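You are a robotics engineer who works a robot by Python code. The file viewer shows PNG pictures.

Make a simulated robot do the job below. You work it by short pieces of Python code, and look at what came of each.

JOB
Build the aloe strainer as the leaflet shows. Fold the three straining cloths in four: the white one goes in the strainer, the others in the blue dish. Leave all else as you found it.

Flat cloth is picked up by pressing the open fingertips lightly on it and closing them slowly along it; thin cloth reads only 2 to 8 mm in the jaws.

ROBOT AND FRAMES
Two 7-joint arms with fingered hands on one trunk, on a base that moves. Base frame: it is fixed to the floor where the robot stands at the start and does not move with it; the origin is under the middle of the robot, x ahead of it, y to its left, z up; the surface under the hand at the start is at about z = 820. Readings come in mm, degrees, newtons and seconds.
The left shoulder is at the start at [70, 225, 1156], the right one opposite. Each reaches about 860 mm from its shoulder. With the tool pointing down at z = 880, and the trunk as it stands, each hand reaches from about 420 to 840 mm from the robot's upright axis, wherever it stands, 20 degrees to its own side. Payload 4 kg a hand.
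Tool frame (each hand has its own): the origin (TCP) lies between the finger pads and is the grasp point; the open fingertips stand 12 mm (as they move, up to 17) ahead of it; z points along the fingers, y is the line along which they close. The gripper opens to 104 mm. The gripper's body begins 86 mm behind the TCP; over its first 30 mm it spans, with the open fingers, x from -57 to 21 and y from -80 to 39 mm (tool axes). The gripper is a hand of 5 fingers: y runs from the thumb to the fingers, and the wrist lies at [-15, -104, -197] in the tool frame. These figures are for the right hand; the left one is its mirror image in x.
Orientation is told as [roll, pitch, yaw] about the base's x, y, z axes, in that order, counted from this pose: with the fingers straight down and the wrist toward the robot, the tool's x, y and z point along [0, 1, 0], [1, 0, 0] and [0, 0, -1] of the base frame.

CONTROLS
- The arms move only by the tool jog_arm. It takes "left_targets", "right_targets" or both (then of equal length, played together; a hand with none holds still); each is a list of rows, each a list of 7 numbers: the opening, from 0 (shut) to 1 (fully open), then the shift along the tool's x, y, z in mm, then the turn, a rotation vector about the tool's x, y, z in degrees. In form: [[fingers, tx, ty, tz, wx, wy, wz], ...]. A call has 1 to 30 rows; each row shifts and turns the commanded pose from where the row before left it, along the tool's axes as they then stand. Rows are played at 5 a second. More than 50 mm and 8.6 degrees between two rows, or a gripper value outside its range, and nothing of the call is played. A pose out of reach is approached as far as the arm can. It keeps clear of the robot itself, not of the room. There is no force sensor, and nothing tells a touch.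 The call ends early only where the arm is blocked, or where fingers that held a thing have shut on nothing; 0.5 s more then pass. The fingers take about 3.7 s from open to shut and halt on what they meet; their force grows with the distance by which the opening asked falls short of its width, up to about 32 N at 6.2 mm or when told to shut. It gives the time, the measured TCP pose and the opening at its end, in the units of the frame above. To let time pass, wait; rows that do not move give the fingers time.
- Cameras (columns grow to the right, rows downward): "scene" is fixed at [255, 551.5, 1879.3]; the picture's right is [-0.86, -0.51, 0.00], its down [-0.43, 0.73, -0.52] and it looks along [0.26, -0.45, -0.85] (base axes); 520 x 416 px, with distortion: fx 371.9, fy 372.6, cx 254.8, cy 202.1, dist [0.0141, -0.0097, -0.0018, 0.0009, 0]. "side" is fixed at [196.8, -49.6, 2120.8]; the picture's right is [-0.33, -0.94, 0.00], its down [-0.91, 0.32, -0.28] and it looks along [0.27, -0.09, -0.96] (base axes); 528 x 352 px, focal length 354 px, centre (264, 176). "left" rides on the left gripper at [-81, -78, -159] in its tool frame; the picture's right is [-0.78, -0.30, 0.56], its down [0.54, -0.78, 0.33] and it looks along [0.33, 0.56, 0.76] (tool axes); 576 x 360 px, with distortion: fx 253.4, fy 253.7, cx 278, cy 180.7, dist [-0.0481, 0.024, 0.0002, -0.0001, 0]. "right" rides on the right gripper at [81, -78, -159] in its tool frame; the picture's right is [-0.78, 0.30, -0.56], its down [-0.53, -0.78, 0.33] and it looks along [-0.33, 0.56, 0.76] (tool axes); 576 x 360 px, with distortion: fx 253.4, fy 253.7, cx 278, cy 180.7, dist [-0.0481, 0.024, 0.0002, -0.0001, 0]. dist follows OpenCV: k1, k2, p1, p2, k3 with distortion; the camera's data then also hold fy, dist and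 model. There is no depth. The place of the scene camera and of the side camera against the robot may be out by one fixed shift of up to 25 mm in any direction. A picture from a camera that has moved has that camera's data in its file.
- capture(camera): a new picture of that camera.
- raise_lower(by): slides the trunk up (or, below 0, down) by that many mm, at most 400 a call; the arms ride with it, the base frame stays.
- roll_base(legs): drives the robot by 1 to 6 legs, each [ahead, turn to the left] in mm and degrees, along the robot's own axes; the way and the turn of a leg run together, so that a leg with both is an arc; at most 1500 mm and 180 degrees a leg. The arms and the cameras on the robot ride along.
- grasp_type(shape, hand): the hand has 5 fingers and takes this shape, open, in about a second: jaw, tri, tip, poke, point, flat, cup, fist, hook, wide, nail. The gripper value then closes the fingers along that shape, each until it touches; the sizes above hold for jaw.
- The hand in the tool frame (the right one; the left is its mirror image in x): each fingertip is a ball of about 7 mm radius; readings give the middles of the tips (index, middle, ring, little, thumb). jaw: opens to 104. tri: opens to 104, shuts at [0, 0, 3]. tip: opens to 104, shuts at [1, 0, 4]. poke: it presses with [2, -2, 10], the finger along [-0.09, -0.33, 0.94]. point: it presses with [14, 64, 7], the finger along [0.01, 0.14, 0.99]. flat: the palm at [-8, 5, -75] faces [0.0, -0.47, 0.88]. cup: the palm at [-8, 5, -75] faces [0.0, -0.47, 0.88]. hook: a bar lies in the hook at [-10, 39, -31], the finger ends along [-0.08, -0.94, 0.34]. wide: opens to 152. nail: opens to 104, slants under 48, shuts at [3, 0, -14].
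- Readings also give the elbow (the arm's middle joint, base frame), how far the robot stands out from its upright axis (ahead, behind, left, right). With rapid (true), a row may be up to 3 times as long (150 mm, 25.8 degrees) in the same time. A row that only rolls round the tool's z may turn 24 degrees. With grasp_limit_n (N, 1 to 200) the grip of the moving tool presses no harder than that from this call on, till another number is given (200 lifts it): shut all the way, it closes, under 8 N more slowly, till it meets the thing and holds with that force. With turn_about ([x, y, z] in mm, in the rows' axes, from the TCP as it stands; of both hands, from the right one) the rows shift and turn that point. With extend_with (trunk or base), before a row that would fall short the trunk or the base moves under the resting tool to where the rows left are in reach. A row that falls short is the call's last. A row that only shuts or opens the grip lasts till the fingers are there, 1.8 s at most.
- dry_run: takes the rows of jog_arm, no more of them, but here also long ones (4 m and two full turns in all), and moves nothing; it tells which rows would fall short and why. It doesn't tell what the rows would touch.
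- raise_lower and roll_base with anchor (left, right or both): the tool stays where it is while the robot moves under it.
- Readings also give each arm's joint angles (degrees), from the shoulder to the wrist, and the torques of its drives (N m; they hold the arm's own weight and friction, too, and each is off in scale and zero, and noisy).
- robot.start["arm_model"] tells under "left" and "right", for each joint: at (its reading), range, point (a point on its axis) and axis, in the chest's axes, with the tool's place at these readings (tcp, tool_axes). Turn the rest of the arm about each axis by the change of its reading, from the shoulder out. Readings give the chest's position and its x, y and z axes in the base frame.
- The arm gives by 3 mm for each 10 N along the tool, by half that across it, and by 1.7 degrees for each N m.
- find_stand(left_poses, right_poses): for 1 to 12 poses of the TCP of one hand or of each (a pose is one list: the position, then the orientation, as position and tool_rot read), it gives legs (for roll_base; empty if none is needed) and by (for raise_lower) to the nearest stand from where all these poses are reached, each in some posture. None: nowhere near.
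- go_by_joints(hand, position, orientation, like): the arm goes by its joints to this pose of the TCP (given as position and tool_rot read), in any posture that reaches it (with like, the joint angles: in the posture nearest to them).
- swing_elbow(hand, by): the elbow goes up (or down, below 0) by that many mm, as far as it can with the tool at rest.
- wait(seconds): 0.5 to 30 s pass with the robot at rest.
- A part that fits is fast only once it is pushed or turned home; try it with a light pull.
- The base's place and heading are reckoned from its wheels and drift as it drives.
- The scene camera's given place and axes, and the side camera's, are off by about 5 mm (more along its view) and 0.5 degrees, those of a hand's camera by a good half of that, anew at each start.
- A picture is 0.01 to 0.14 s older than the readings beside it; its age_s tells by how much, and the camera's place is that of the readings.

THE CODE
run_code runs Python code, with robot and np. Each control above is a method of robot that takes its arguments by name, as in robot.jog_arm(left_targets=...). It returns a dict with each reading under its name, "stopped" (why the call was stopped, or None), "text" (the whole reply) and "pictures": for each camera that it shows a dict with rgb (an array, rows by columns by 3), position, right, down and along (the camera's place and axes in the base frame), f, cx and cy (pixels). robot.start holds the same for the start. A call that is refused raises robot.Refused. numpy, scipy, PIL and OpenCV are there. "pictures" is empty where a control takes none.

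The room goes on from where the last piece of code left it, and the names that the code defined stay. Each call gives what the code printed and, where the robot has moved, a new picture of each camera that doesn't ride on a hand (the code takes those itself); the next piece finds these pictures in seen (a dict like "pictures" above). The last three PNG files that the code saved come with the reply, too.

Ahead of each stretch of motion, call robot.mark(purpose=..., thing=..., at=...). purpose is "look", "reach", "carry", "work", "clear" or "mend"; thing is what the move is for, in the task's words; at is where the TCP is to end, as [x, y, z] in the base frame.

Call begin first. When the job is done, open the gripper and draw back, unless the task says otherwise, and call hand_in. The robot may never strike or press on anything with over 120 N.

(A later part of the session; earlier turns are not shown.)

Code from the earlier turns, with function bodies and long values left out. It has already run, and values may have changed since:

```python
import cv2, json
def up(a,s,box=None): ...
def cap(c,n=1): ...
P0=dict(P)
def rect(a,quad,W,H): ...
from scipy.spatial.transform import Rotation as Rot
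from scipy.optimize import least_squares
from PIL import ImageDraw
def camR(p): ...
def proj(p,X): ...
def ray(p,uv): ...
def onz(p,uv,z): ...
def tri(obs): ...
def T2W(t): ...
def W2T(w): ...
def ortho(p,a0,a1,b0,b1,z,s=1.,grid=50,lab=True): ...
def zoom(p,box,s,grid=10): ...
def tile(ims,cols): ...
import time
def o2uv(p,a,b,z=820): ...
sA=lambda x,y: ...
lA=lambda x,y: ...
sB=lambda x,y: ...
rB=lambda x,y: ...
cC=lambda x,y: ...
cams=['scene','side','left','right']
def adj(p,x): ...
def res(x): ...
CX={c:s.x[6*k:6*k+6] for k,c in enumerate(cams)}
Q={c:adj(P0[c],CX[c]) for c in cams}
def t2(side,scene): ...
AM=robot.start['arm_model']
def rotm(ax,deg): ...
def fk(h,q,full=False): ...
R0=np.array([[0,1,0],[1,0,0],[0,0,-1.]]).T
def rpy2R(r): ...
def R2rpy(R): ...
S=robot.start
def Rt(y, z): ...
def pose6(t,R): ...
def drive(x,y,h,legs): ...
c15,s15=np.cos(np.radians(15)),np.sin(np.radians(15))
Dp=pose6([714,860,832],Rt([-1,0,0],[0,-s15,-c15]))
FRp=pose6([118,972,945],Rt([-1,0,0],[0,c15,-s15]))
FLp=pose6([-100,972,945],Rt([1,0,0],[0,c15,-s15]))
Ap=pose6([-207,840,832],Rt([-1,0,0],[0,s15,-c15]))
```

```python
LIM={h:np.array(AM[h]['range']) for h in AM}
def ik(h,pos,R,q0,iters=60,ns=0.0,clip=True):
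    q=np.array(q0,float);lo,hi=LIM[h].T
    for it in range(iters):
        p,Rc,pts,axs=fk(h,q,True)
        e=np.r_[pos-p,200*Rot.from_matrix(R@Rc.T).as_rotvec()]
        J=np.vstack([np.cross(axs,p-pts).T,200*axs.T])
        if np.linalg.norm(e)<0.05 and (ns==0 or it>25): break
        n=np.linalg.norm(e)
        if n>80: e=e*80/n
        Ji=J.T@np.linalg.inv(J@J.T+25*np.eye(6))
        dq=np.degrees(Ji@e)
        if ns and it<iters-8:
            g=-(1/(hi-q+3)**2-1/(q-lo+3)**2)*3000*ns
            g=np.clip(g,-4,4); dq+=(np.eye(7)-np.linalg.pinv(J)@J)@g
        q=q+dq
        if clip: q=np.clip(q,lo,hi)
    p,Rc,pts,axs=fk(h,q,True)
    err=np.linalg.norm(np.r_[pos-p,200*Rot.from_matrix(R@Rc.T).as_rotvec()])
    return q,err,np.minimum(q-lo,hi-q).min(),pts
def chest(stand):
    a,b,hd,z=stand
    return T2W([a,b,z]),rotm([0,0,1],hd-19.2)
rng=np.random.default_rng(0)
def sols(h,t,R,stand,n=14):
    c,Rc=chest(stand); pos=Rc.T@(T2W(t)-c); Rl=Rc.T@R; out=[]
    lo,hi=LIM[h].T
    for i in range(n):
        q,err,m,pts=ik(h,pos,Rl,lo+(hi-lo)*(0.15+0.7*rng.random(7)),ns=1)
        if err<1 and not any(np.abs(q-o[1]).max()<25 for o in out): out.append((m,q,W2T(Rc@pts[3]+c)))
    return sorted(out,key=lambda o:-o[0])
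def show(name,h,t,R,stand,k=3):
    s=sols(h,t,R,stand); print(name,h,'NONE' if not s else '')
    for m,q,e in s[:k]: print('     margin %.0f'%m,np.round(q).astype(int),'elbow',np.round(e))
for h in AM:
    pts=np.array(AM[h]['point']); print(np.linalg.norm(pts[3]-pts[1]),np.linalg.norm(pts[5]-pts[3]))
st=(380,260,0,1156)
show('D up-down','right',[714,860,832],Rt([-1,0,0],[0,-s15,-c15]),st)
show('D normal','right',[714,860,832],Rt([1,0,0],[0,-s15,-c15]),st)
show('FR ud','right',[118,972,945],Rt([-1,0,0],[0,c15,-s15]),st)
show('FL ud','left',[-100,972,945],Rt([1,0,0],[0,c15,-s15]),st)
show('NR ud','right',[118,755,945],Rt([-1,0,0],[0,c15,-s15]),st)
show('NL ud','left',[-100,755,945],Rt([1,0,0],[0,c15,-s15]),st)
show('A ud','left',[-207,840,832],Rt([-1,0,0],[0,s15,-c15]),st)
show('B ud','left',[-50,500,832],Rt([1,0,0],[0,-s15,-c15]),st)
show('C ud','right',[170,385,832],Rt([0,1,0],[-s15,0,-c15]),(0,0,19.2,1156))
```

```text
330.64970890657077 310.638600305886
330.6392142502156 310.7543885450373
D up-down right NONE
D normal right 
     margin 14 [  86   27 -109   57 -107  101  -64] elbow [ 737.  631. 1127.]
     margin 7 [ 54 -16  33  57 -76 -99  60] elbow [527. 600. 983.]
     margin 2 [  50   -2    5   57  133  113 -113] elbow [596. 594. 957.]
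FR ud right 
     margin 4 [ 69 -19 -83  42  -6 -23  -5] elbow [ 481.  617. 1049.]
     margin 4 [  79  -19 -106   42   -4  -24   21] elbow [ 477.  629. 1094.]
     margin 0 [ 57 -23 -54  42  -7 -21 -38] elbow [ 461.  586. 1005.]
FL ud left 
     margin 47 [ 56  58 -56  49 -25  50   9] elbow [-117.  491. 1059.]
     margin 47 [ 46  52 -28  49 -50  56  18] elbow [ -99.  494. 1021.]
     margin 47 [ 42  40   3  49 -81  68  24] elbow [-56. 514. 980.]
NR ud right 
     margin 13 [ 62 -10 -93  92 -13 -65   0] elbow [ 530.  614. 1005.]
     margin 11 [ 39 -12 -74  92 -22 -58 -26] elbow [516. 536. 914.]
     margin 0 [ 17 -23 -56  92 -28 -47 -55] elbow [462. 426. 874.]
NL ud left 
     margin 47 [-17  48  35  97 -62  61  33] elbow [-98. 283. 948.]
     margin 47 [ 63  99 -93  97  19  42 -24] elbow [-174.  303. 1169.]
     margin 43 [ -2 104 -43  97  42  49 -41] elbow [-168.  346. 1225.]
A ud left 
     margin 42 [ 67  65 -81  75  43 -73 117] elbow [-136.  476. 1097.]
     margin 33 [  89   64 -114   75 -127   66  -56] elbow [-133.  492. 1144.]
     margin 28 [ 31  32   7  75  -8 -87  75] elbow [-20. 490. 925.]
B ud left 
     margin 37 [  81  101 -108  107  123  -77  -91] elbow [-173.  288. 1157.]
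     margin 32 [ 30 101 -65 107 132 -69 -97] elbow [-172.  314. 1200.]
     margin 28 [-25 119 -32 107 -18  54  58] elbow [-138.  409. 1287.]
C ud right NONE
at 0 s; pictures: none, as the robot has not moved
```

```python
from scipy.spatial.transform import Slerp
from scipy.interpolate import PchipInterpolator
S=dict(robot.start)
STAND=0; BC={0:np.zeros(3)}     # per stand: correction of the reckoned base frame (dx,dy,dyaw about the robot's axis)
BP={0:np.zeros(3)}
OPEN={'left':1.0,'right':1.0}
def upd(r):
    for k,v in r.items():
        if k not in('pictures',): S[k]=v
    if r.get('stopped'): print('STOPPED:',r['stopped'])
    return r
def corr(st=None,bc=None):
    st=STAND if st is None else st; c=BC[st] if bc is None else bc
    R=rotm([0,0,1],c[2]); return R,BP[st]+[c[0],c[1],0]-R@BP[st]
def raw(h): return np.array(S[h+'_position'],float),rpy2R(S[h+'_tool_rot'])
def cur(h):
    p,R=raw(h); Rc,tc=corr(); return W2T(Rc@p+tc),Rc@R
def axesT(R): return np.round(np.array([W2T(R[:,i]) for i in range(3)]),3).tolist()
def stat(hs=('left','right')):
    for h in hs:
        p,R=cur(h); print(h,'T',p,'xyz',axesT(R),'w',S[h+'_width'],'q',np.round(S[h+'_joint angles']).astype(int).tolist(),'elb',np.round(W2T(S[h+'_elbow'])).tolist())
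    print('t',S['t'],'chest',S['chest position'],'base',S['robot x, y, heading'])
def dense(start,wps,rad=40,o0=1.0):
    # start=(p,R); wps=[(p,R,open)] in table coordinates; corners rounded
    Ps=[np.array(start[0],float)];Rs=[start[1]];Os=[o0]
    for w in wps:
        Ps.append(np.array(w[0],float) if w[0] is not None else Ps[-1]); Rs.append(w[1] if w[1] is not None else Rs[-1]); Os.append(w[2] if len(w)>2 and w[2] is not None else Os[-1])
    L=[max(np.linalg.norm(Ps[i+1]-Ps[i]),5.5*np.degrees(Rot.from_matrix(Rs[i+1]@Rs[i].T).magnitude()),1e-3) for i in range(len(Ps)-1)]
    s=np.r_[0,np.cumsum(L)]; sl=Slerp(s,Rot.from_matrix(np.array(Rs))); Pa=np.array(Ps)
    lin=lambda u:np.array([np.interp(u,s,Pa[:,k]) for k in range(3)])
    def at(u):
        p=lin(u);R=sl(u)
        for i in range(1,len(s)-1):
            r=min(rad,L[i-1]/2,L[i]/2)
            if abs(u-s[i])<r:
                t=(u-s[i]+r)/(2*r)
                p=(1-t)**2*lin(s[i]-r)+2*t*(1-t)*Pa[i]+t*t*lin(s[i]+r)
                A=Slerp([0,1],sl([s[i]-r,s[i]]))(t);B=Slerp([0,1],sl([s[i],s[i]+r]))(t)
                R=Slerp([0,1],Rot.concatenate([A,B]))(t)
        return p,R.as_matrix(),float(np.interp(u,s,Os))
    return at,s[-1]
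def prof(n):
    v=np.ones(n)
    if n>=6: v[0]=.45;v[1]=.8;v[-1]=.3;v[-2]=.6;v[-3]=.85
    elif n>=3: v[0]=.6;v[-1]=.5
    return np.r_[0,np.cumsum(v)/v.sum()]
def nrows(L,v):
    n=1
    while np.diff(prof(n)).max()*L>v: n+=1
    return n
def mkrows(at,L,n):
    us=np.minimum(prof(n)*L,L); ps=[at(u) for u in us]; rows=[]
    for (p0,Ra,_),(p1,Rb,o) in zip(ps[:-1],ps[1:]):
        rows.append([float(np.clip(o,0,1))]+[float(v) for v in Ra.T@T2W(p1-p0)]+[float(v) for v in Rot.from_matrix(Ra.T@Rb).as_rotvec(degrees=True)])
    return rows,ps
def plan(left=None,right=None,v=42,rad=40,n=None):
    D={h:dense(cur(h),w,rad,OPEN[h]) for h,w in (('left',left),('right',right)) if w}
    n=n or max(nrows(L,v) for _,L in D.values())
    return {h:mkrows(at,L,n) for h,(at,L) in D.items()}
def standnow():
    c=np.array(S['chest position']);Rc=np.array(S['chest axes']).T; R,t=corr(); return R@c+t,R@Rc
def track(h,ps,q=None,st=None,ns=0.3,verbose=True):
    c,Rc=standnow() if st is None else chest(st); q=np.array(S[h+'_joint angles'] if q is None else q,float); out=[]
    for p,R,_ in ps[1:]:
        q,err,m,pts=ik(h,Rc.T@(T2W(p)-c),Rc.T@R,q,ns=ns,iters=30); out.append((q,err,m,W2T(Rc@pts[3]+c),W2T(Rc@pts[5]+c)))
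    if verbose: print(h,'track: max err %.1f min margin %.0f'%(max(o[1] for o in out),min(o[2] for o in out)),'q end',np.round(q).astype(int),'elbow end',np.round(out[-1][3]),'min elbow z %.0f'%min(o[3][2] for o in out))
    return out
def dry(left=None,right=None,**kw):
    pl=plan(left,right,**kw)
    n=len(next(iter(pl.values()))[0])
    if n>30: pl=plan(left,right,**{**kw,'n':30})
    r=robot.dry_run(**{h+'_targets':pl[h][0] for h in pl}); print(n,'rows;',r['text'])
    for h in pl: track(h,pl[h][1])
def go(left=None,right=None,v=42,rad=40,n=None,**kw):
    pl=plan(left,right,v,rad,n); N=len(next(iter(pl.values()))[0])
    for i in range(0,N,30):
        r=upd(robot.jog_arm(**{h+'_targets':pl[h][0][i:i+30] for h in pl},**kw))
        for h in pl: OPEN[h]=pl[h][0][min(i+29,N-1)][0]
        if r.get('stopped'): break
    for h in pl:
        p,R=cur(h); pt,Rg,_=pl[h][1][-1]
        print(h,'at',p,'off',p-pt,'ang %.1f'%np.degrees(Rot.from_matrix(R@Rg.T).magnitude()),'w',S[h+'_width'],'q',np.round(S[h+'_joint angles']).astype(int).tolist())
    return r
def mark(purpose,thing,t): robot.mark(purpose=purpose,thing=thing,at=[float(v) for v in T2W(t)])
sd=lambda d:np.sin(np.radians(d)); cd=lambda d:np.cos(np.radians(d))
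stat()
Rcup=Rt([0,1,0],[-sd(30),0,-cd(30)])
dry(left=[([-660,400,1010],Rcup,.85),([-725,398,888],Rcup,.85)])
RC=Rt([0,1,0],[-sd(12),0,-cd(12)])
dry(right=[([180,385,930],RC,.5),([170,385,832],RC,.5)])
for z in (1156,1226,1286): show('C ud %d'%z,'right',[170,385,832],RC,(0,0,19.2,z))
show('C ud turned','right',[170,385,832],RC,(0,0,-11,1156))
```

```text
left T [-198.2  577.7 1014.8] xyz [[-0.944, -0.329, -0.002], [-0.329, 0.944, 0.0], [0.002, 0.001, -1.0]] w 103.7 q [76, 11, -61, 88, 39, -98, 59] elb [-385.0, 279.0, 1087.0]
right T [272.1 535.  979.1] xyz [[-0.944, -0.329, 0.0], [-0.329, 0.944, 0.0], [0.0, 0.0, -1.0]] w 103.7 q [-6, 145, -33, 126, 58, 2, 75] elb [361.0, 249.0, 1417.0]
t 0.0 chest [0.2, -0.2, 1155.9] base [-0.7, -0.5, 0.0]
18 rows; every row is in reach
left fingertips at the last pose, as now bent (base frame): [[668.0, 531.0, 883.0], [674.0, 545.0, 890.0], [679.0, 557.0, 902.0], [677.0, 561.0, 926.0], [559.0, 574.0, 887.0]]
left track: max err 0.0 min margin 21 q end [ 63  72 -70  81  58 -42  -8] elbow end [-563.   -5. 1107.] min elbow z 1107
9 rows; right hand would fall short: row 4, 5, 6 (row 4: joint 4 at its end (1 is at the shoulder); short by 38.0 mm and 5.0 degrees; the last pose is in reach with the trunk moved by 100.0 mm; with extend_with the robot looks for a place from which the rows are in reach)
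right fingertips at the last pose, as now bent (base frame): [[365.0, -300.0, 830.0], [360.0, -316.0, 826.0], [354.0, -332.0, 826.0], [346.0, -349.0, 842.0], [252.0, -267.0, 830.0]]
right track: max err 150.1 min margin 0 q end [ 33  95 -81 144   4 -59 111] elbow end [ 503.  245. 1167.] min elbow z 1167
C ud 1156 right NONE
C ud 1226 right 
     margin 3 [-37   6  18 141  18 -68  17] elbow [289. -16. 952.]
C ud 1286 right 
     margin 13 [-37   4  16 131  16 -57  13] elbow [ 274.  -26. 1013.]
     margin 13 [ 12  77 -76 131 -16 -56 119] elbow [ 482.  267. 1198.]
C ud turned right 
     margin 10 [ 15  33 -37 134  22 -84  47] elbow [419.  78. 887.]
     margin 10 [  2  11 -19 134  13 -93  21] elbow [296.  45. 832.]
     margin 10 [ 42  50 -69 134  27 -73  72] elbow [499. 136. 992.]
at 0 s; pictures: scene, side
```

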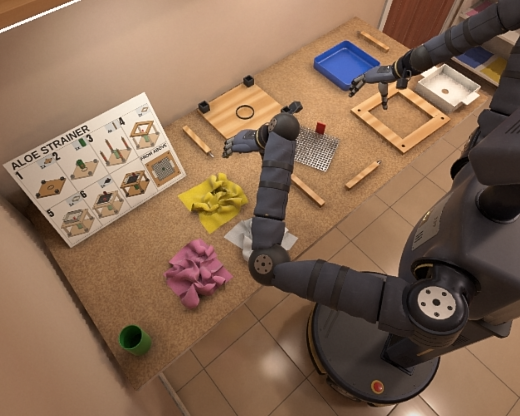

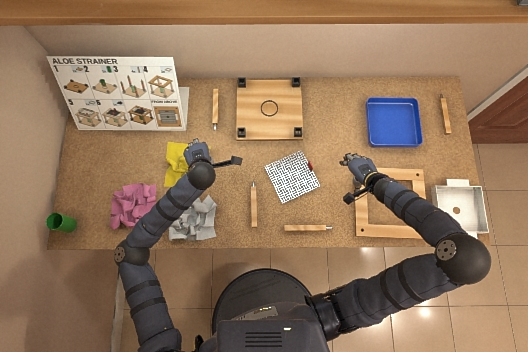

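```python
for z in (1150,1300,1400,1450,1500,1600):
    print(z,W2T(onz(Q['side'],[(60,24.5),(264,24),(500,23)],z))[:,:2].tolist(),W2T(onz(Q['scene'],[(1,32),(80,0.5)],z))[:,:2].tolist())
print('leaflet tl',t2((46.5,55.5),(2.3,164.7)),'tr',t2((173.3,56.5),(144.3,91.5)),'br',t2((185.5,130.5),(186,175)))
tile([zoom(Q['side'],(0,0,130,70),6),zoom(Q['scene'],(0,0,130,70),6)],1).save('a.png')
zoom(Q['scene'],(0,180,260,416),5,20).save('b.png')
```

```text
1150 [[-675.6394963884782, 1003.988772761966], [-9.835727578357824, 1004.6193539736489], [762.1649892909371, 1006.9933491283999]] [[-546.6653556133024, 1359.8366997670778], [-282.6481037916501, 1357.5442332065527]]
1300 [[-573.16937046148, 880.3259263942743], [-10.225841043610155, 880.8590889107977], [642.5082356111398, 882.866324786955]] [[-560.3754899816043, 1089.9774933080419], [-351.05597979651, 1088.1599682249123]]
1400 [[-504.8559531768145, 797.8840288158133], [-10.485916687111695, 798.3522455355633], [562.7370664912748, 800.1149752259915]] [[-569.5155795604722, 910.0713556686846], [-396.6612304664166, 908.5704582371519]]
1450 [[-470.6992445344818, 756.6630800265829], [-10.615954508862481, 757.0988238479463], [522.8514819313425, 758.7393004455099]] [[-574.0856243499062, 820.1182868490058], [-419.46385580136985, 818.7757032432718]]
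1500 [[-436.54253589214903, 715.4421312373523], [-10.74599233061324, 715.8454021603293], [482.9658973714101, 717.3636256650283]] [[-578.6556691393401, 730.1652180293272], [-442.2664811363232, 728.9809482493915]]
1600 [[-368.22911860748366, 633.0002336588914], [-11.00606797411478, 633.3385587850948], [403.1947282515453, 634.6122761040649]] [[-587.795758718208, 550.25908038997], [-487.8717318062298, 549.3914382616312]]
leaflet tl (array([-746. ,  932.7, 1083.1]), array([1.3, 1.3])) tr (array([-316.8,  928.5, 1083.5]), array([0.5, 0.5])) br (array([-321.6,  771.7,  824.7]), array([0.8, 0.8]))
at 0 s; pictures: a.png, b.png
```

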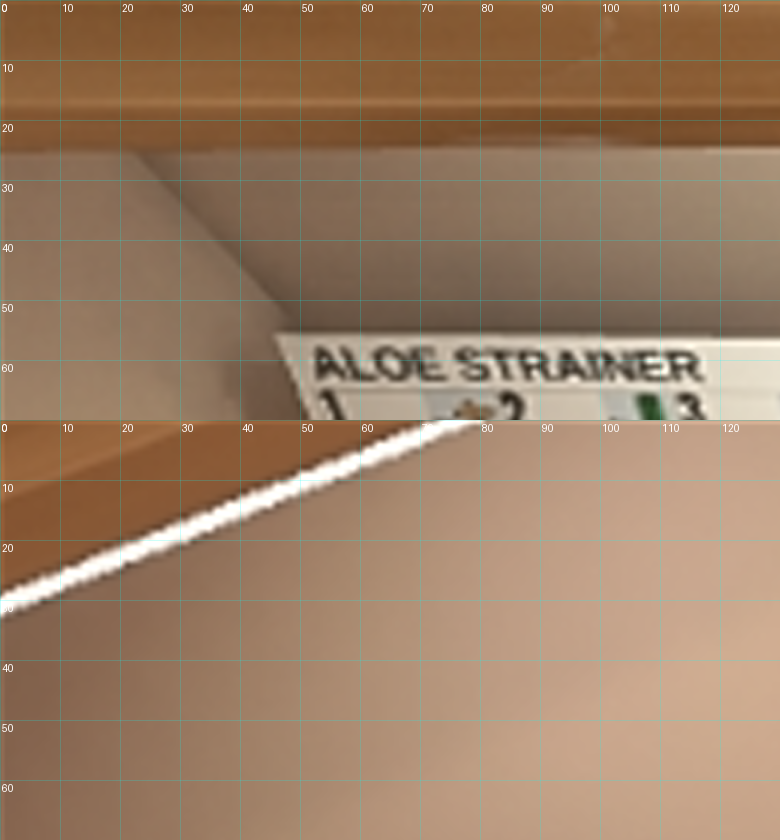

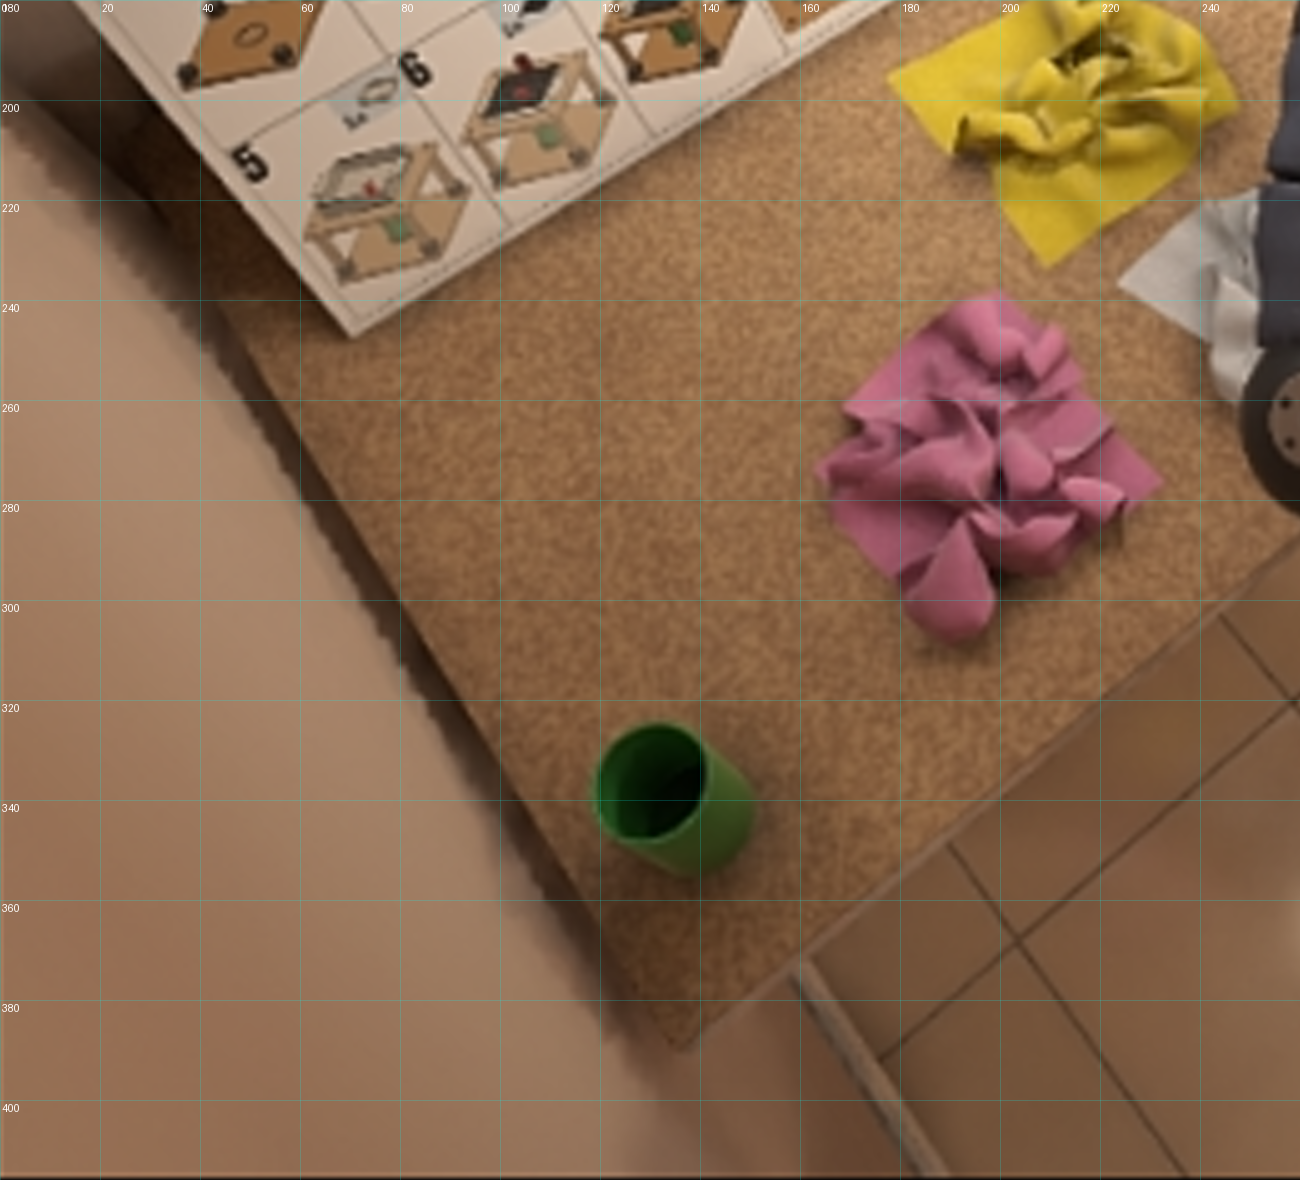

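```python
VIEWS=[]
def toolpose_of(h): return raw(h)
def snap(c,n=4,tag=''):
    p=cap(c,n); p['cam']=c; p['stand']=STAND; p['tag']=tag
    if c in('left','right'):
        p['tool']=raw(c); p['tips']=np.array(S[c+'_fingertips']); p['width']=S[c+'_width']
    p['id']=len(VIEWS); VIEWS.append(p); return p
for c in ('scene','side','left','right'):
    p=dict(P0[c]); p['cam']=c;p['stand']=0;p['tag']='start';p['id']=len(VIEWS)
    if c in('left','right'): p['tool']=raw(c); p['tips']=np.array(S[c+'_fingertips']); p['width']=S[c+'_width']
    VIEWS.append(p)
mark('reach','post',[170,385,832])
upd(robot.raise_lower(by=170))
upd(robot.grasp_type(shape='tri',hand='left'))
upd(robot.grasp_type(shape='tri',hand='right'))
stat(); print(S['left_fingertips'],S['right_fingertips'])
a=snap('left');b=snap('right')
up(a['rgb'],2).save('a.png');up(b['rgb'],2).save('b.png')
```

```text
left T [-198.   577.9 1185. ] xyz [[-0.944, -0.329, -0.002], [-0.329, 0.944, 0.0], [0.002, 0.001, -1.0]] w 102.2 q [76, 11, -61, 88, 39, -98, 60] elb [-385.0, 279.0, 1258.0]
right T [ 272.1  535.3 1149.2] xyz [[-0.944, -0.329, 0.0], [-0.329, 0.944, 0.0], [0.0, 0.0, -1.0]] w 102.2 q [-6, 145, -33, 126, 58, 2, 75] elb [361.0, 249.0, 1587.0]
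t 4.5 chest [0.2, -0.3, 1326.3] base [-0.7, -0.5, 0.0]
[[-7.8, 57.7, 3.4], [8.6, 58.7, 4.4], [25.3, -6.8, -55.1], [35.7, -8.1, -62.4], [0.0, -60.8, 2.2]] [[8.4, 57.5, 3.2], [-9.3, 59.0, 3.4], [-25.6, -6.7, -50.3], [-36.5, -8.3, -57.3], [0.0, -59.6, 1.8]]
at 4 s; pictures: scene, side, a.png, b.png
```

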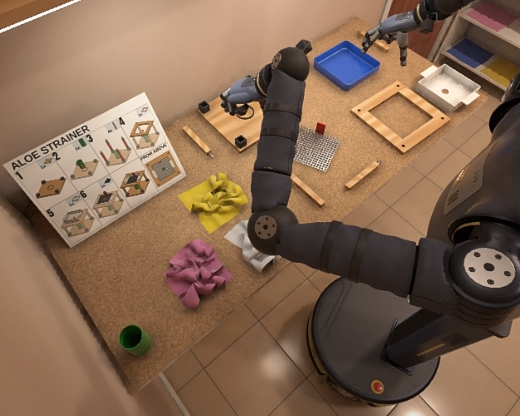

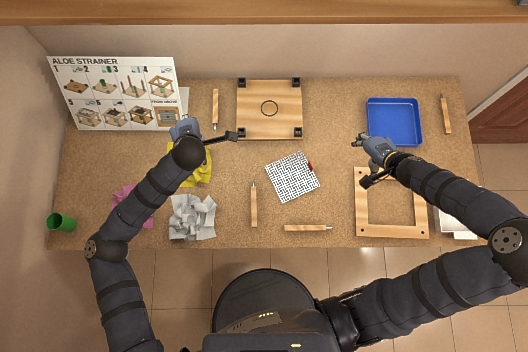

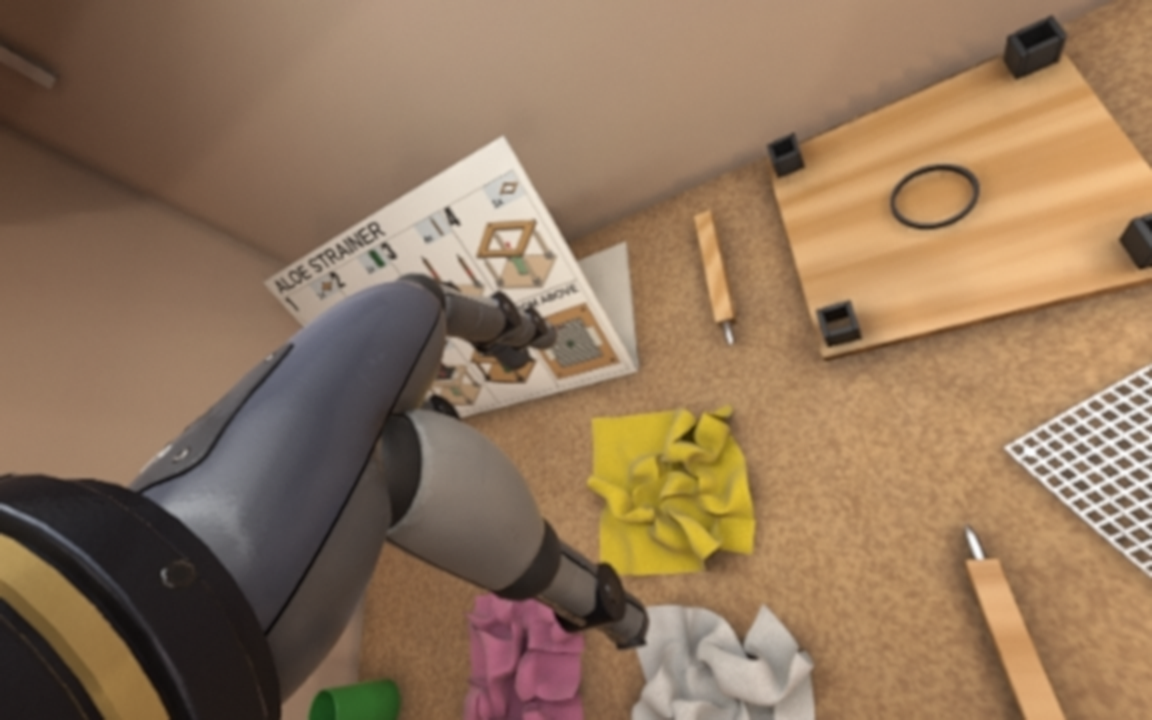

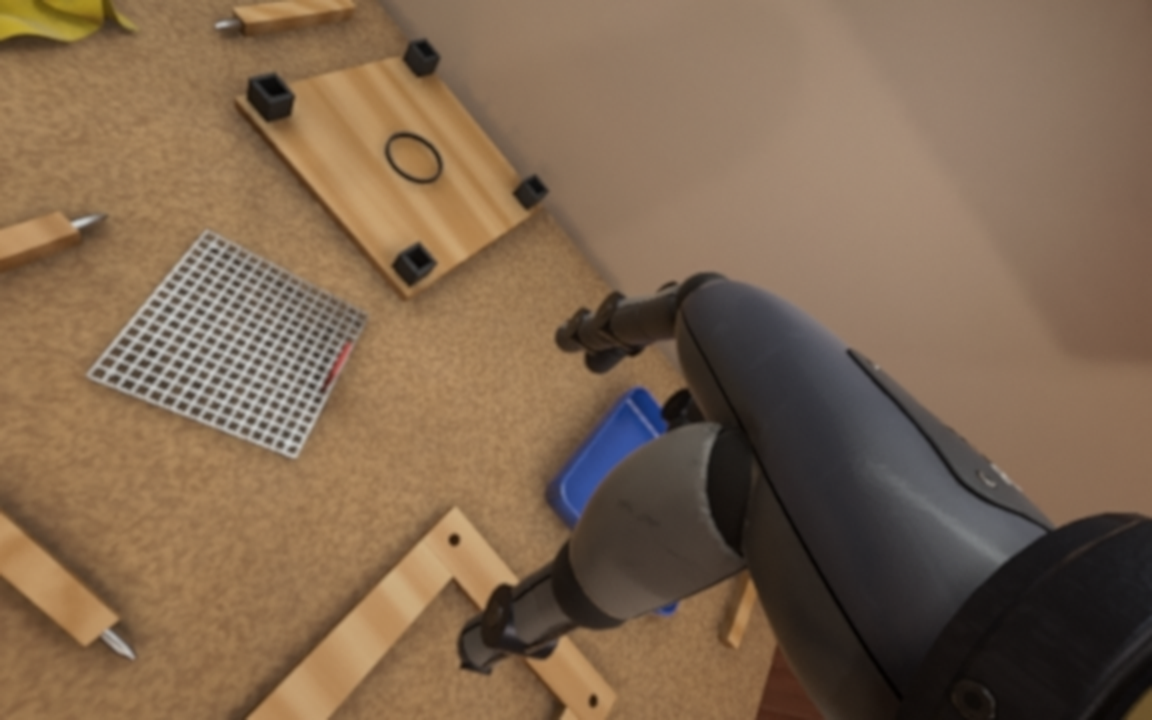

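```python
snap('side');snap('scene')
RC=Rt([0,1,0],[-sd(12),0,-cd(12)])
LW=[([-660,400,1020],Rcup,.85)]; RW=[([200,440,990],None,.7),([182,390,915],RC,.5)]
RW=[([182,390,915],RC,.5)]
dry(left=LW,right=RW)
```

```text
15 rows; every row is in reach
left fingertips at the last pose, as now bent (base frame): [[648.0, 468.0, 1013.0], [654.0, 482.0, 1021.0], [586.0, 489.0, 1080.0], [587.0, 495.0, 1092.0], [538.0, 513.0, 1018.0]]
right fingertips at the last pose, as now bent (base frame): [[366.0, -311.0, 914.0], [361.0, -327.0, 909.0], [290.0, -330.0, 959.0], [284.0, -342.0, 963.0], [253.0, -280.0, 913.0]]
left track: max err 0.0 min margin 21 q end [ 60  72 -75  92  43 -43  11] elbow end [-561.   -6. 1270.] min elbow z 1270
right track: max err 0.0 min margin 3 q end [ 16  85 -77 138 -12 -55 118] elbow end [ 493.  265. 1281.] min elbow z 1281
at 4 s; pictures: scene, side
```

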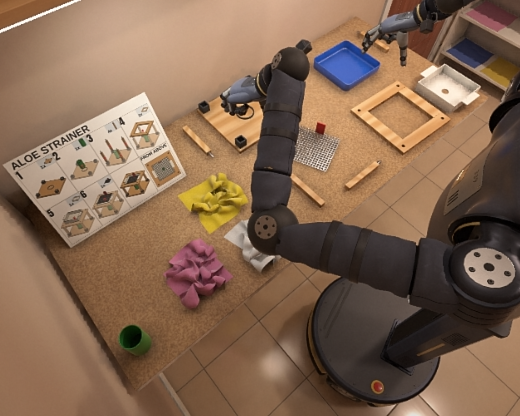

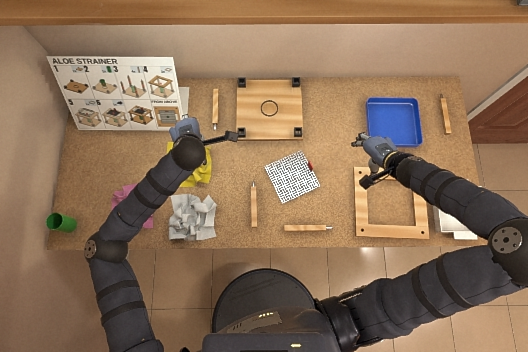

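```python
mark('reach','cup',[-725,398,888])
go(left=LW,right=RW)
stat()
a=snap('left');b=snap('right')
up(a['rgb'],2).save('a.png');up(b['rgb'],2).save('b.png')
```

```text
left at [-660.7  400.1 1019.8] off [-0.7  0.1 -0.2] ang 0.2 w 86.4 q [52, 71, -65, 92, 43, -45, 8]
right at [181.3 389.5 914.8] off [-0.7 -0.5 -0.2] ang 0.3 w 48.2 q [9, 85, -69, 138, -11, -55, 117]
left T [-660.7  400.1 1019.8] xyz [[-0.868, -0.002, 0.497], [-0.002, 1.0, 0.002], [-0.497, 0.001, -0.868]] w 86.4 q [52, 71, -65, 92, 43, -45, 8] elb [-559.0, -9.0, 1257.0]
right T [181.3 389.5 914.8] xyz [[-0.979, -0.003, 0.206], [-0.003, 1.0, -0.003], [-0.206, -0.004, -0.979]] w 48.2 q [9, 85, -69, 138, -11, -55, 117] elb [493.0, 262.0, 1279.0]
t 8.0 chest [0.3, -0.0, 1326.5] base [-0.7, -0.5, 0.0]
at 8 s; pictures: scene, side, a.png, b.png
```

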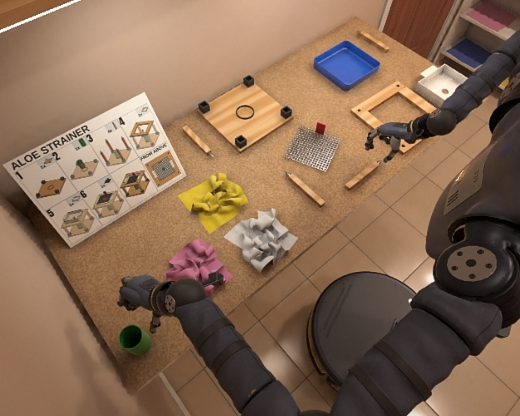

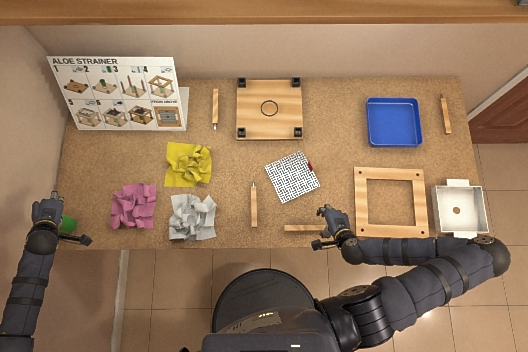

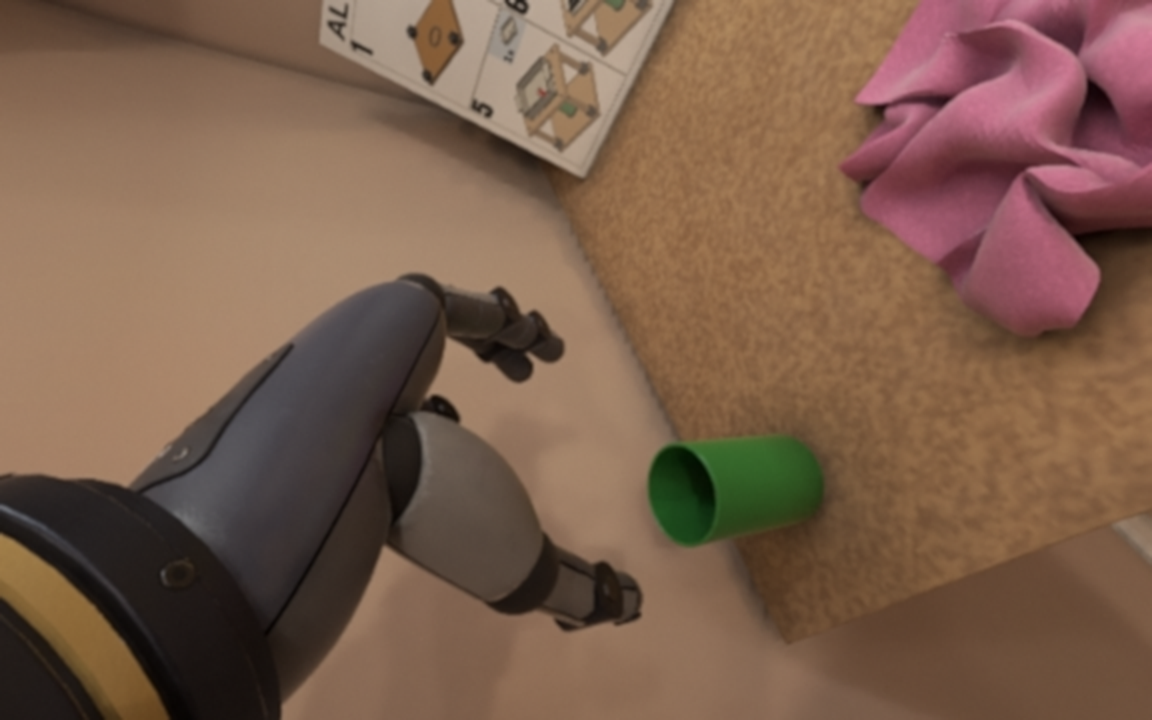

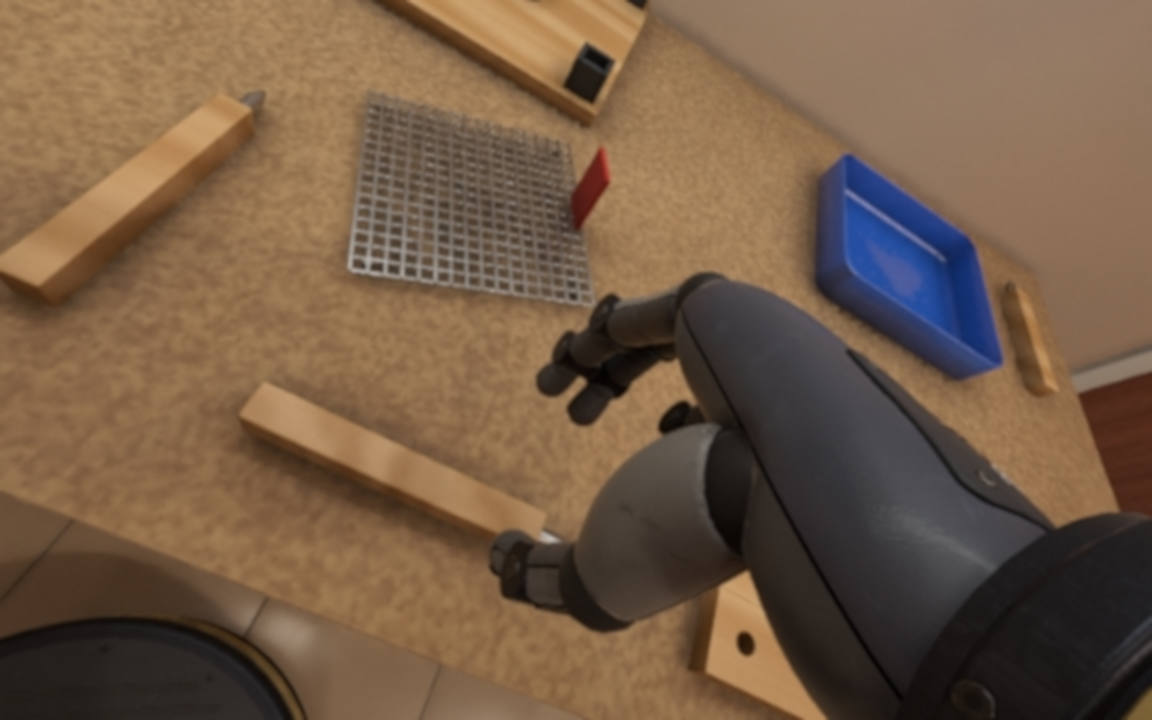

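```python
snap('side');snap('scene')
CAL={c:np.zeros(6) for c in cams}; CAL['scene']=CX['scene'].copy(); CAL['side']=CX['side'].copy()
ZT=820.5; VN={}
def cal(p,CALx=None,BCx=None,VNx=None):
    C=(CALx or CAL)[p['cam']]; q=dict(p); M=camR(p).T; pos=np.array(p['position'],float)
    if p['cam'] in('scene','side'):
        b=P0[p['cam']]; pos=b['position']+C[:3]; M=Rot.from_rotvec(np.radians(C[3:])).as_matrix()@camR(b).T
    else:
        Rtl=M@HE[p['cam']].T      # tool rotation as implied by the camera
        pos=pos+Rtl@C[:3]; M=Rot.from_rotvec(np.radians(Rtl@C[3:])).as_matrix()@M
        n=(VN if VNx is None else VNx).get(p['id'])
        if n is not None: pos=pos+n[:3]; M=Rot.from_rotvec(np.radians(n[3:])).as_matrix()@M
        Rc,tc=corr(p['stand'],(BCx or BC)[p['stand']]); pos=Rc@pos+tc; M=Rc@M
    q['position']=pos; q['right'],q['down'],q['along']=M.T
    return q
HE={};HP={}
for h in('left','right'):
    vs=[v for v in VIEWS if v['cam']==h]
    HE[h]=Rot.from_matrix([v['tool'][1].T@camR(v).T for v in vs]).mean().as_matrix()
    print(h,[np.round(v['tool'][1].T@(v['position']-v['tool'][0]),1).tolist() for v in vs])
    HP[h]=np.mean([v['tool'][1].T@(v['position']-v['tool'][0]) for v in vs],0)
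EXT=(-800,810,312,1015)
def orthoraw(q,s=1.0,z=None):
    a0,a1,b0,b1=EXT; z=ZT if z is None else z
    W=int((a1-a0)*s);H=int((b1-b0)*s)
    aa,bb=np.meshgrid(a0+np.arange(W)/s,b0+np.arange(H)/s)
    X=T2W(np.stack([aa,bb,np.full_like(aa,z)],-1)); c=(X-q['position'])@camR(q).T
    bad=(c[...,2]<=1)|(np.hypot(c[...,0],c[...,1])>1.5*c[...,2])
    uv=proj(q,X); uv[bad]=-100; uv=uv.astype(np.float32)
    h,w=q['rgb'].shape[:2]
    ok=(uv[...,0]>2)&(uv[...,0]<w-3)&(uv[...,1]>2)&(uv[...,1]<h-3)
    im=cv2.remap(q['rgb'],uv[...,0],uv[...,1],cv2.INTER_CUBIC).astype(np.float32)
    f=cv2.GaussianBlur(im,(0,0),1.5); r,g,b=f[...,0]+1,f[...,1]+1,f[...,2]+1
    ok&=(g/r>.58)&(g/r<.86)&(b/r>.28)&(b/r<.64)&(r>70)
    L=np.log(im.mean(-1)+5); hp=cv2.GaussianBlur(L,(0,0),1.2)-cv2.GaussianBlur(L,(0,0),5)
    ok&=np.abs(hp)<.11
    res_=np.linalg.norm(X-q['position'],axis=-1)**2/np.maximum(q['position'][2]-z,1)/q['f']
    ok&=res_<5
    return hp,ok
def match(qa,qb,Oa,Ob,win=24,srch=10,step=30,thr=.55):
    (ha,ma),(hb,mb)=Oa,Ob; k=2*win+1
    m=cv2.erode((ma&mb).astype(np.uint8),np.ones((k+4,k+4),np.uint8),borderValue=0)
    out=[];H,W=ha.shape
    for y in range(win+srch,H-win-srch,step):
        for x in range(win+srch,W-win-srch,step):
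            if not m[y,x]: continue
            t=ha[y-win:y+win+1,x-win:x+win+1]
            c=cv2.matchTemplate(hb[y-win-srch:y+win+srch+1,x-win-srch:x+win+srch+1],t,cv2.TM_CCOEFF_NORMED)
            j,i=np.unravel_index(c.argmax(),c.shape)
            if c[j,i]<thr or min(i,j)==0 or max(i,j)==2*srch: continue
            cx_=c[j,i-1]-2*c[j,i]+c[j,i+1]; cy_=c[j-1,i]-2*c[j,i]+c[j+1,i]
            c2=c.copy(); c2[max(j-5,0):j+6,max(i-5,0):i+6]=-1
            if c2.max()>c[j,i]-.2: continue
            dx=i-srch+.5*(c[j,i-1]-c[j,i+1])/cx_; dy=j-srch+.5*(c[j-1,i]-c[j+1,i])/cy_
            A=T2W([EXT[0]+x,EXT[2]+y,ZT]);B=T2W([EXT[0]+x+dx,EXT[2]+y+dy,ZT])
            out.append(np.r_[proj(qa,A),proj(qb,B),c[j,i],dx,dy])
    return np.array(out)
MATCH={}
def domatch(ids,others,srch=10,verbose=True,**kw):
    O={i:orthoraw(cal(VIEWS[i])) for i in set(ids)|set(others)}
    for i in ids:
        for j in others:
            if i==j or (j in ids and j>i): continue
            if VIEWS[i]['cam']==VIEWS[j]['cam'] and VIEWS[i]['cam'] in('side','scene'): continue
            m=match(cal(VIEWS[i]),cal(VIEWS[j]),O[i],O[j],srch=srch,**kw)
            if len(m)>=3:
                MATCH[(i,j)]=m
                if verbose: print(i,j,len(m),'ncc %.2f'%m[:,4].mean(),'d',np.median(m[:,5:],0),'sd',m[:,5:].std(0))
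print([(v['id'],v['cam']) for v in VIEWS])
ids=[2,3,4,5,8,9,10,11]
t0=time.time();domatch(ids,ids,srch=14);print(time.time()-t0)
```

```text
left [[-80.5, -79.2, -159.2], [-80.4, -79.2, -159.1], [-80.9, -79.3, -159.1]]
right [[80.7, -78.8, -159.7], [80.8, -78.9, -159.9], [80.5, -78.9, -159.9]]
[(0, 'scene'), (1, 'side'), (2, 'left'), (3, 'right'), (4, 'left'), (5, 'right'), (6, 'side'), (7, 'scene'), (8, 'left'), (9, 'right'), (10, 'side'), (11, 'scene')]
4 2 45 ncc 0.96 d [ 0.4 -0.7] sd [0.2 0.3]
5 2 18 ncc 0.94 d [-0.9  2.2] sd [0.6 0.6]
5 3 54 ncc 0.97 d [-0.   1.2] sd [0.3 0.8]
5 4 19 ncc 0.96 d [-1.2  2.9] sd [0.6 0.5]
8 4 9 ncc 0.83 d [ 2.4 -0.9] sd [0.1 0.1]
9 2 7 ncc 0.93 d [-1.   0.4] sd [0.9 0.7]
9 3 11 ncc 0.95 d [-1.3 -2.4] sd [0.3 0.3]
9 4 7 ncc 0.94 d [-1.2  1.1] sd [0.8 0.6]
9 5 25 ncc 0.95 d [-1.4 -4.2] sd [1.  0.8]
10 2 39 ncc 0.83 d [-0.2 -0.9] sd [1. 2.]
10 3 41 ncc 0.85 d [-0.8 -1.5] sd [0.6 0.7]
10 4 53 ncc 0.85 d [-0.2 -0.4] sd [3.4 1.6]
10 5 77 ncc 0.87 d [-0.5 -2.9] sd [0.4 0.2]
10 8 25 ncc 0.83 d [5.5 0.6] sd [1. 1.]
10 9 28 ncc 0.87 d [0.7 1.1] sd [1.1 0.9]
11 2 33 ncc 0.88 d [0.7 0.8] sd [0.9 1.4]
11 3 4 ncc 0.85 d [ 0.1 -0.9] sd [0.2 0.4]
11 4 41 ncc 0.89 d [0.5 1.2] sd [1.3 1.4]
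11 5 22 ncc 0.88 d [ 1.2 -1.6] sd [0.3 0.2]
11 8 40 ncc 0.91 d [5.1 0.5] sd [1.  0.8]
11 9 16 ncc 0.86 d [0.3 0.7] sd [0.4 0.4]
11 10 83 ncc 0.83 d [0.6 1.2] sd [0.6 0.2]
3.650753974914551
at 8 s; pictures: none, as the robot has not moved
```

```python
def BA(free_cal=('scene','side','left','right'),free_st=(),free_views=None,maxpp=25,verbose=True,freez=True):
    global ZT
    hv=sorted({i for k in MATCH for i in k if VIEWS[i]['cam'] in('left','right')})
    if free_views is not None: hv=[i for i in hv if i in free_views]
    fixed=not free_cal and not freez
    keys=[k for k in MATCH if not fixed or any(i in hv or (VIEWS[i]['cam'] in HE and VIEWS[i]['stand'] in free_st) for i in k)]
    M={k:MATCH[k][np.linspace(0,len(MATCH[k])-1,min(maxpp,len(MATCH[k]))).astype(int)] for k in keys}
    loc={}
    for k,m in M.items():
        loc[k]=[ray(VIEWS[i],m[:,2*n:2*n+2])@camR(VIEWS[i]).T for n,i in enumerate(k)]
    def unpack(x):
        C=dict(CAL);B=dict(BC);N=dict(VN);o=0
        for c in free_cal: C[c]=x[o:o+6];o+=6
        for s_ in free_st: B[s_]=x[o:o+3];o+=3
        for i in hv: N[i]=x[o:o+6];o+=6
        return C,B,N,(x[o] if freez else ZT)
    x0=np.concatenate([CAL[c] for c in free_cal]+[BC[s_] for s_ in free_st]+[VN.get(i,np.zeros(6)) for i in hv]+[[ZT]])
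    used={i for k in keys for i in k}
    def res(x,split=False):
        C,B,N,z=unpack(x); q={i:cal(VIEWS[i],C,B,N) for i in used}; r=[];d={}
        for k in keys:
            pts=[];sg=0
            for n,i in enumerate(k):
                v=loc[k][n]@np.array([q[i]['right'],q[i]['down'],q[i]['along']]); t=(z-q[i]['position'][2])/v[:,2]
                pts.append(q[i]['position'][:2]+v[:,:2]*t[:,None]); sg=sg+(0.15*t/np.abs(v[:,2])**.5/q[i]['f'])**2
            e=(pts[0]-pts[1]); d[k]=e; r.append((e/np.sqrt(sg+.02)[:,None]).ravel())
        if split: return d
        for c in free_cal: r.append(C[c]/([15]*3+[.5]*3 if c in('scene','side') else [2.5]*3+[.35]*3))
        for s_ in free_st: r.append(B[s_]/[30,30,3])
        for i in hv: r.append(N[i]/([.4]*3+[.07]*3))
        r.append([(z-820)/4]); r.append([x[-1]*0+(0 if freez else x[-1]-ZT)])
        return np.concatenate(r)
    s=least_squares(res,x0,loss='soft_l1',x_scale='jac',max_nfev=30)
    C,B,N,z=unpack(s.x); CAL.update(C);BC.update(B);VN.update(N);ZT=z
    if verbose:
        d=res(s.x,True); allr=np.concatenate([np.linalg.norm(v,axis=1) for v in d.values()])
        cov=np.sqrt(np.diag(np.linalg.pinv(s.jac.T@s.jac)))
        print('cost %.0f n %d med %.2f 90%% %.2f ZT %.2f +-%.2f'%(s.cost,len(allr),np.median(allr),np.percentile(allr,90),ZT,cov[-1]))
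        for n,c in enumerate(free_cal): print(c,np.round(CAL[c],2).tolist(),'+-',np.round(cov[6*n:6*n+6],2).tolist())
        for s_ in free_st: print('stand',s_,np.round(BC[s_],2).tolist())
        for i in hv[-6:]: print(' view',i,np.round(VN[i],2).tolist())
t0=time.time();BA();print(time.time()-t0)
def drawtips(p,s=4,box=(220,120,380,350)):
    q=cal(p); im=zoom(q,box,s,0); d=ImageDraw.Draw(im)
    Rc,tc=corr(p['stand']); 
    # tips relative to the camera only (no view noise)
    q=cal(p,VNx={}); M=camR(p).T; Rtl=Rc@M@HE[p['cam']].T; pos=Rc@(p['position']-M@HE[p['cam']].T@HP[p['cam']])+tc
    for t in p['tips'][[0,1,4]]:
        X=pos+Rtl@t; uv=proj(q,X); r=7*q['f']/np.linalg.norm(X-q['position'])*s
        x,y=(uv-box[:2])*s; d.ellipse([x-r,y-r,x+r,y+r],outline=(255,255,0))
    return im
tile([drawtips(VIEWS[8]),drawtips(VIEWS[9])],2).save('a.png')
```

```text
cost 21 n 438 med 0.12 90% 0.30 ZT 820.48 +-2.39
scene [6.23, 1.43, -14.45, 0.4, 0.51, 0.37] +- [2.53, 2.11, 2.13, 0.09, 0.07, 0.09]
side [2.11, -2.09, -13.84, -0.12, 0.27, -0.16] +- [2.89, 2.07, 2.18, 0.08, 0.11, 0.08]
left [0.25, -1.93, -3.12, 0.19, -0.06, 0.26] +- [1.12, 1.93, 2.04, 0.07, 0.06, 0.09]
right [-1.06, 2.71, 4.35, -0.01, 0.17, -0.15] +- [1.47, 1.98, 2.12, 0.06, 0.06, 0.09]
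 view 2 [-0.08, -0.0, 0.06, 0.0, 0.0, 0.0]
 view 3 [0.1, 0.21, -0.01, 0.01, 0.0, 0.01]
 view 4 [-0.0, -0.07, 0.0, 0.01, -0.0, 0.01]
 view 5 [0.05, -0.08, -0.04, -0.01, -0.01, -0.01]
 view 8 [0.06, 0.06, 0.03, -0.01, 0.02, -0.02]
 view 9 [-0.14, -0.09, -0.03, 0.01, 0.0, 0.01]
1.3619868755340576
at 8 s; pictures: a.png
```

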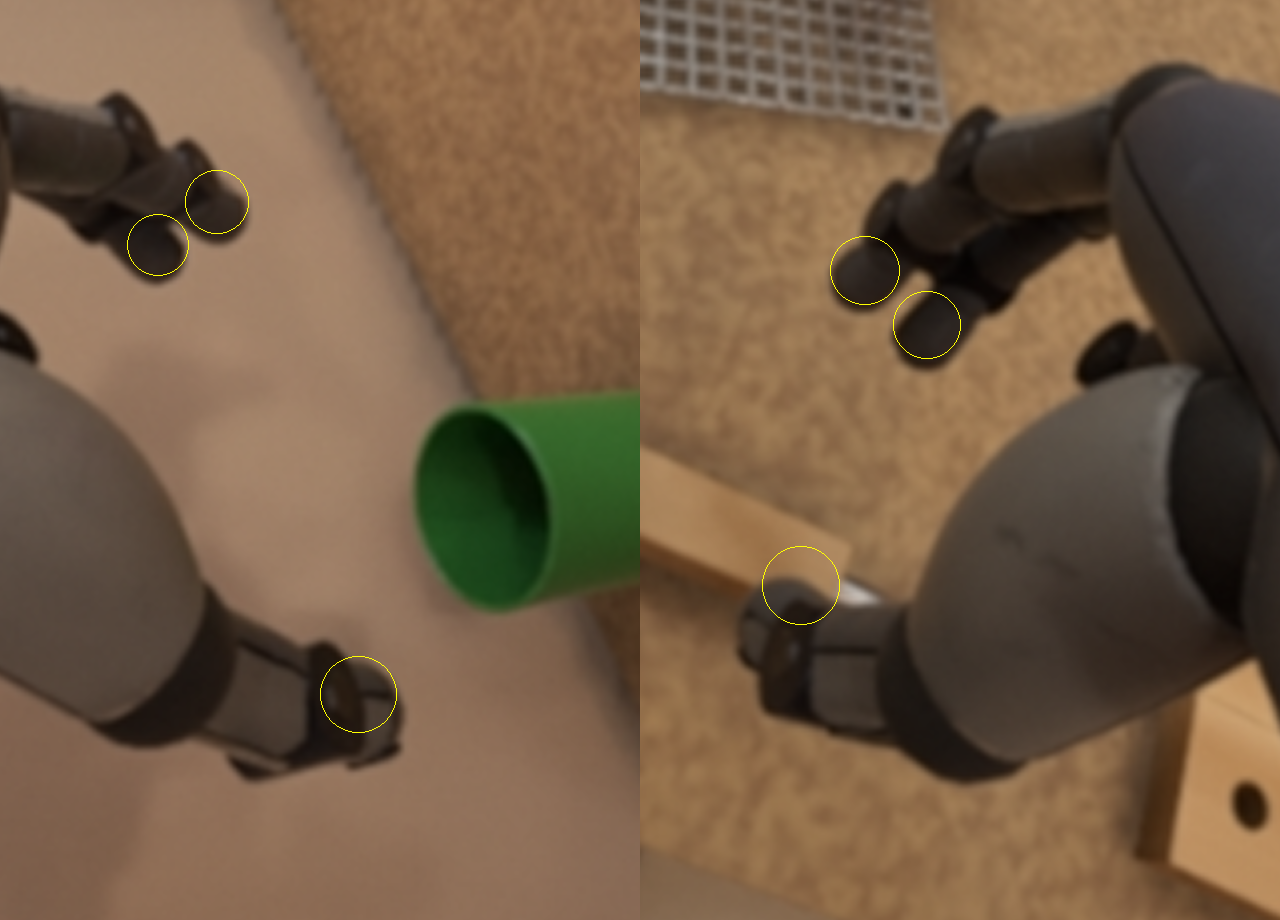

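```python
r=robot.capture(camera='right'); print(r.keys()); print(r['text'])
print(S['right_fingertips'],S['left_fingertips'])
tile([drawtips(VIEWS[i],10,(250,140,320,220)) for i in (2,4,8,3,5,9)],3).resize((1575,1200)).save('a.png')
```

```text
dict_keys(['stopped', 'text', 'taken', 'pictures'])
taken
[[9.4, 33.8, 4.2], [-8.2, 31.4, 4.6], [-24.8, -7.1, -56.7], [-35.9, -8.0, -62.5], [0.5, -29.1, 2.4]] [[-8.6, 51.1, 3.8], [8.9, 51.2, 4.2], [25.3, -6.8, -55.1], [35.7, -8.1, -62.4], [-0.3, -52.7, 3.3]]
at 8 s; pictures: a.png
```

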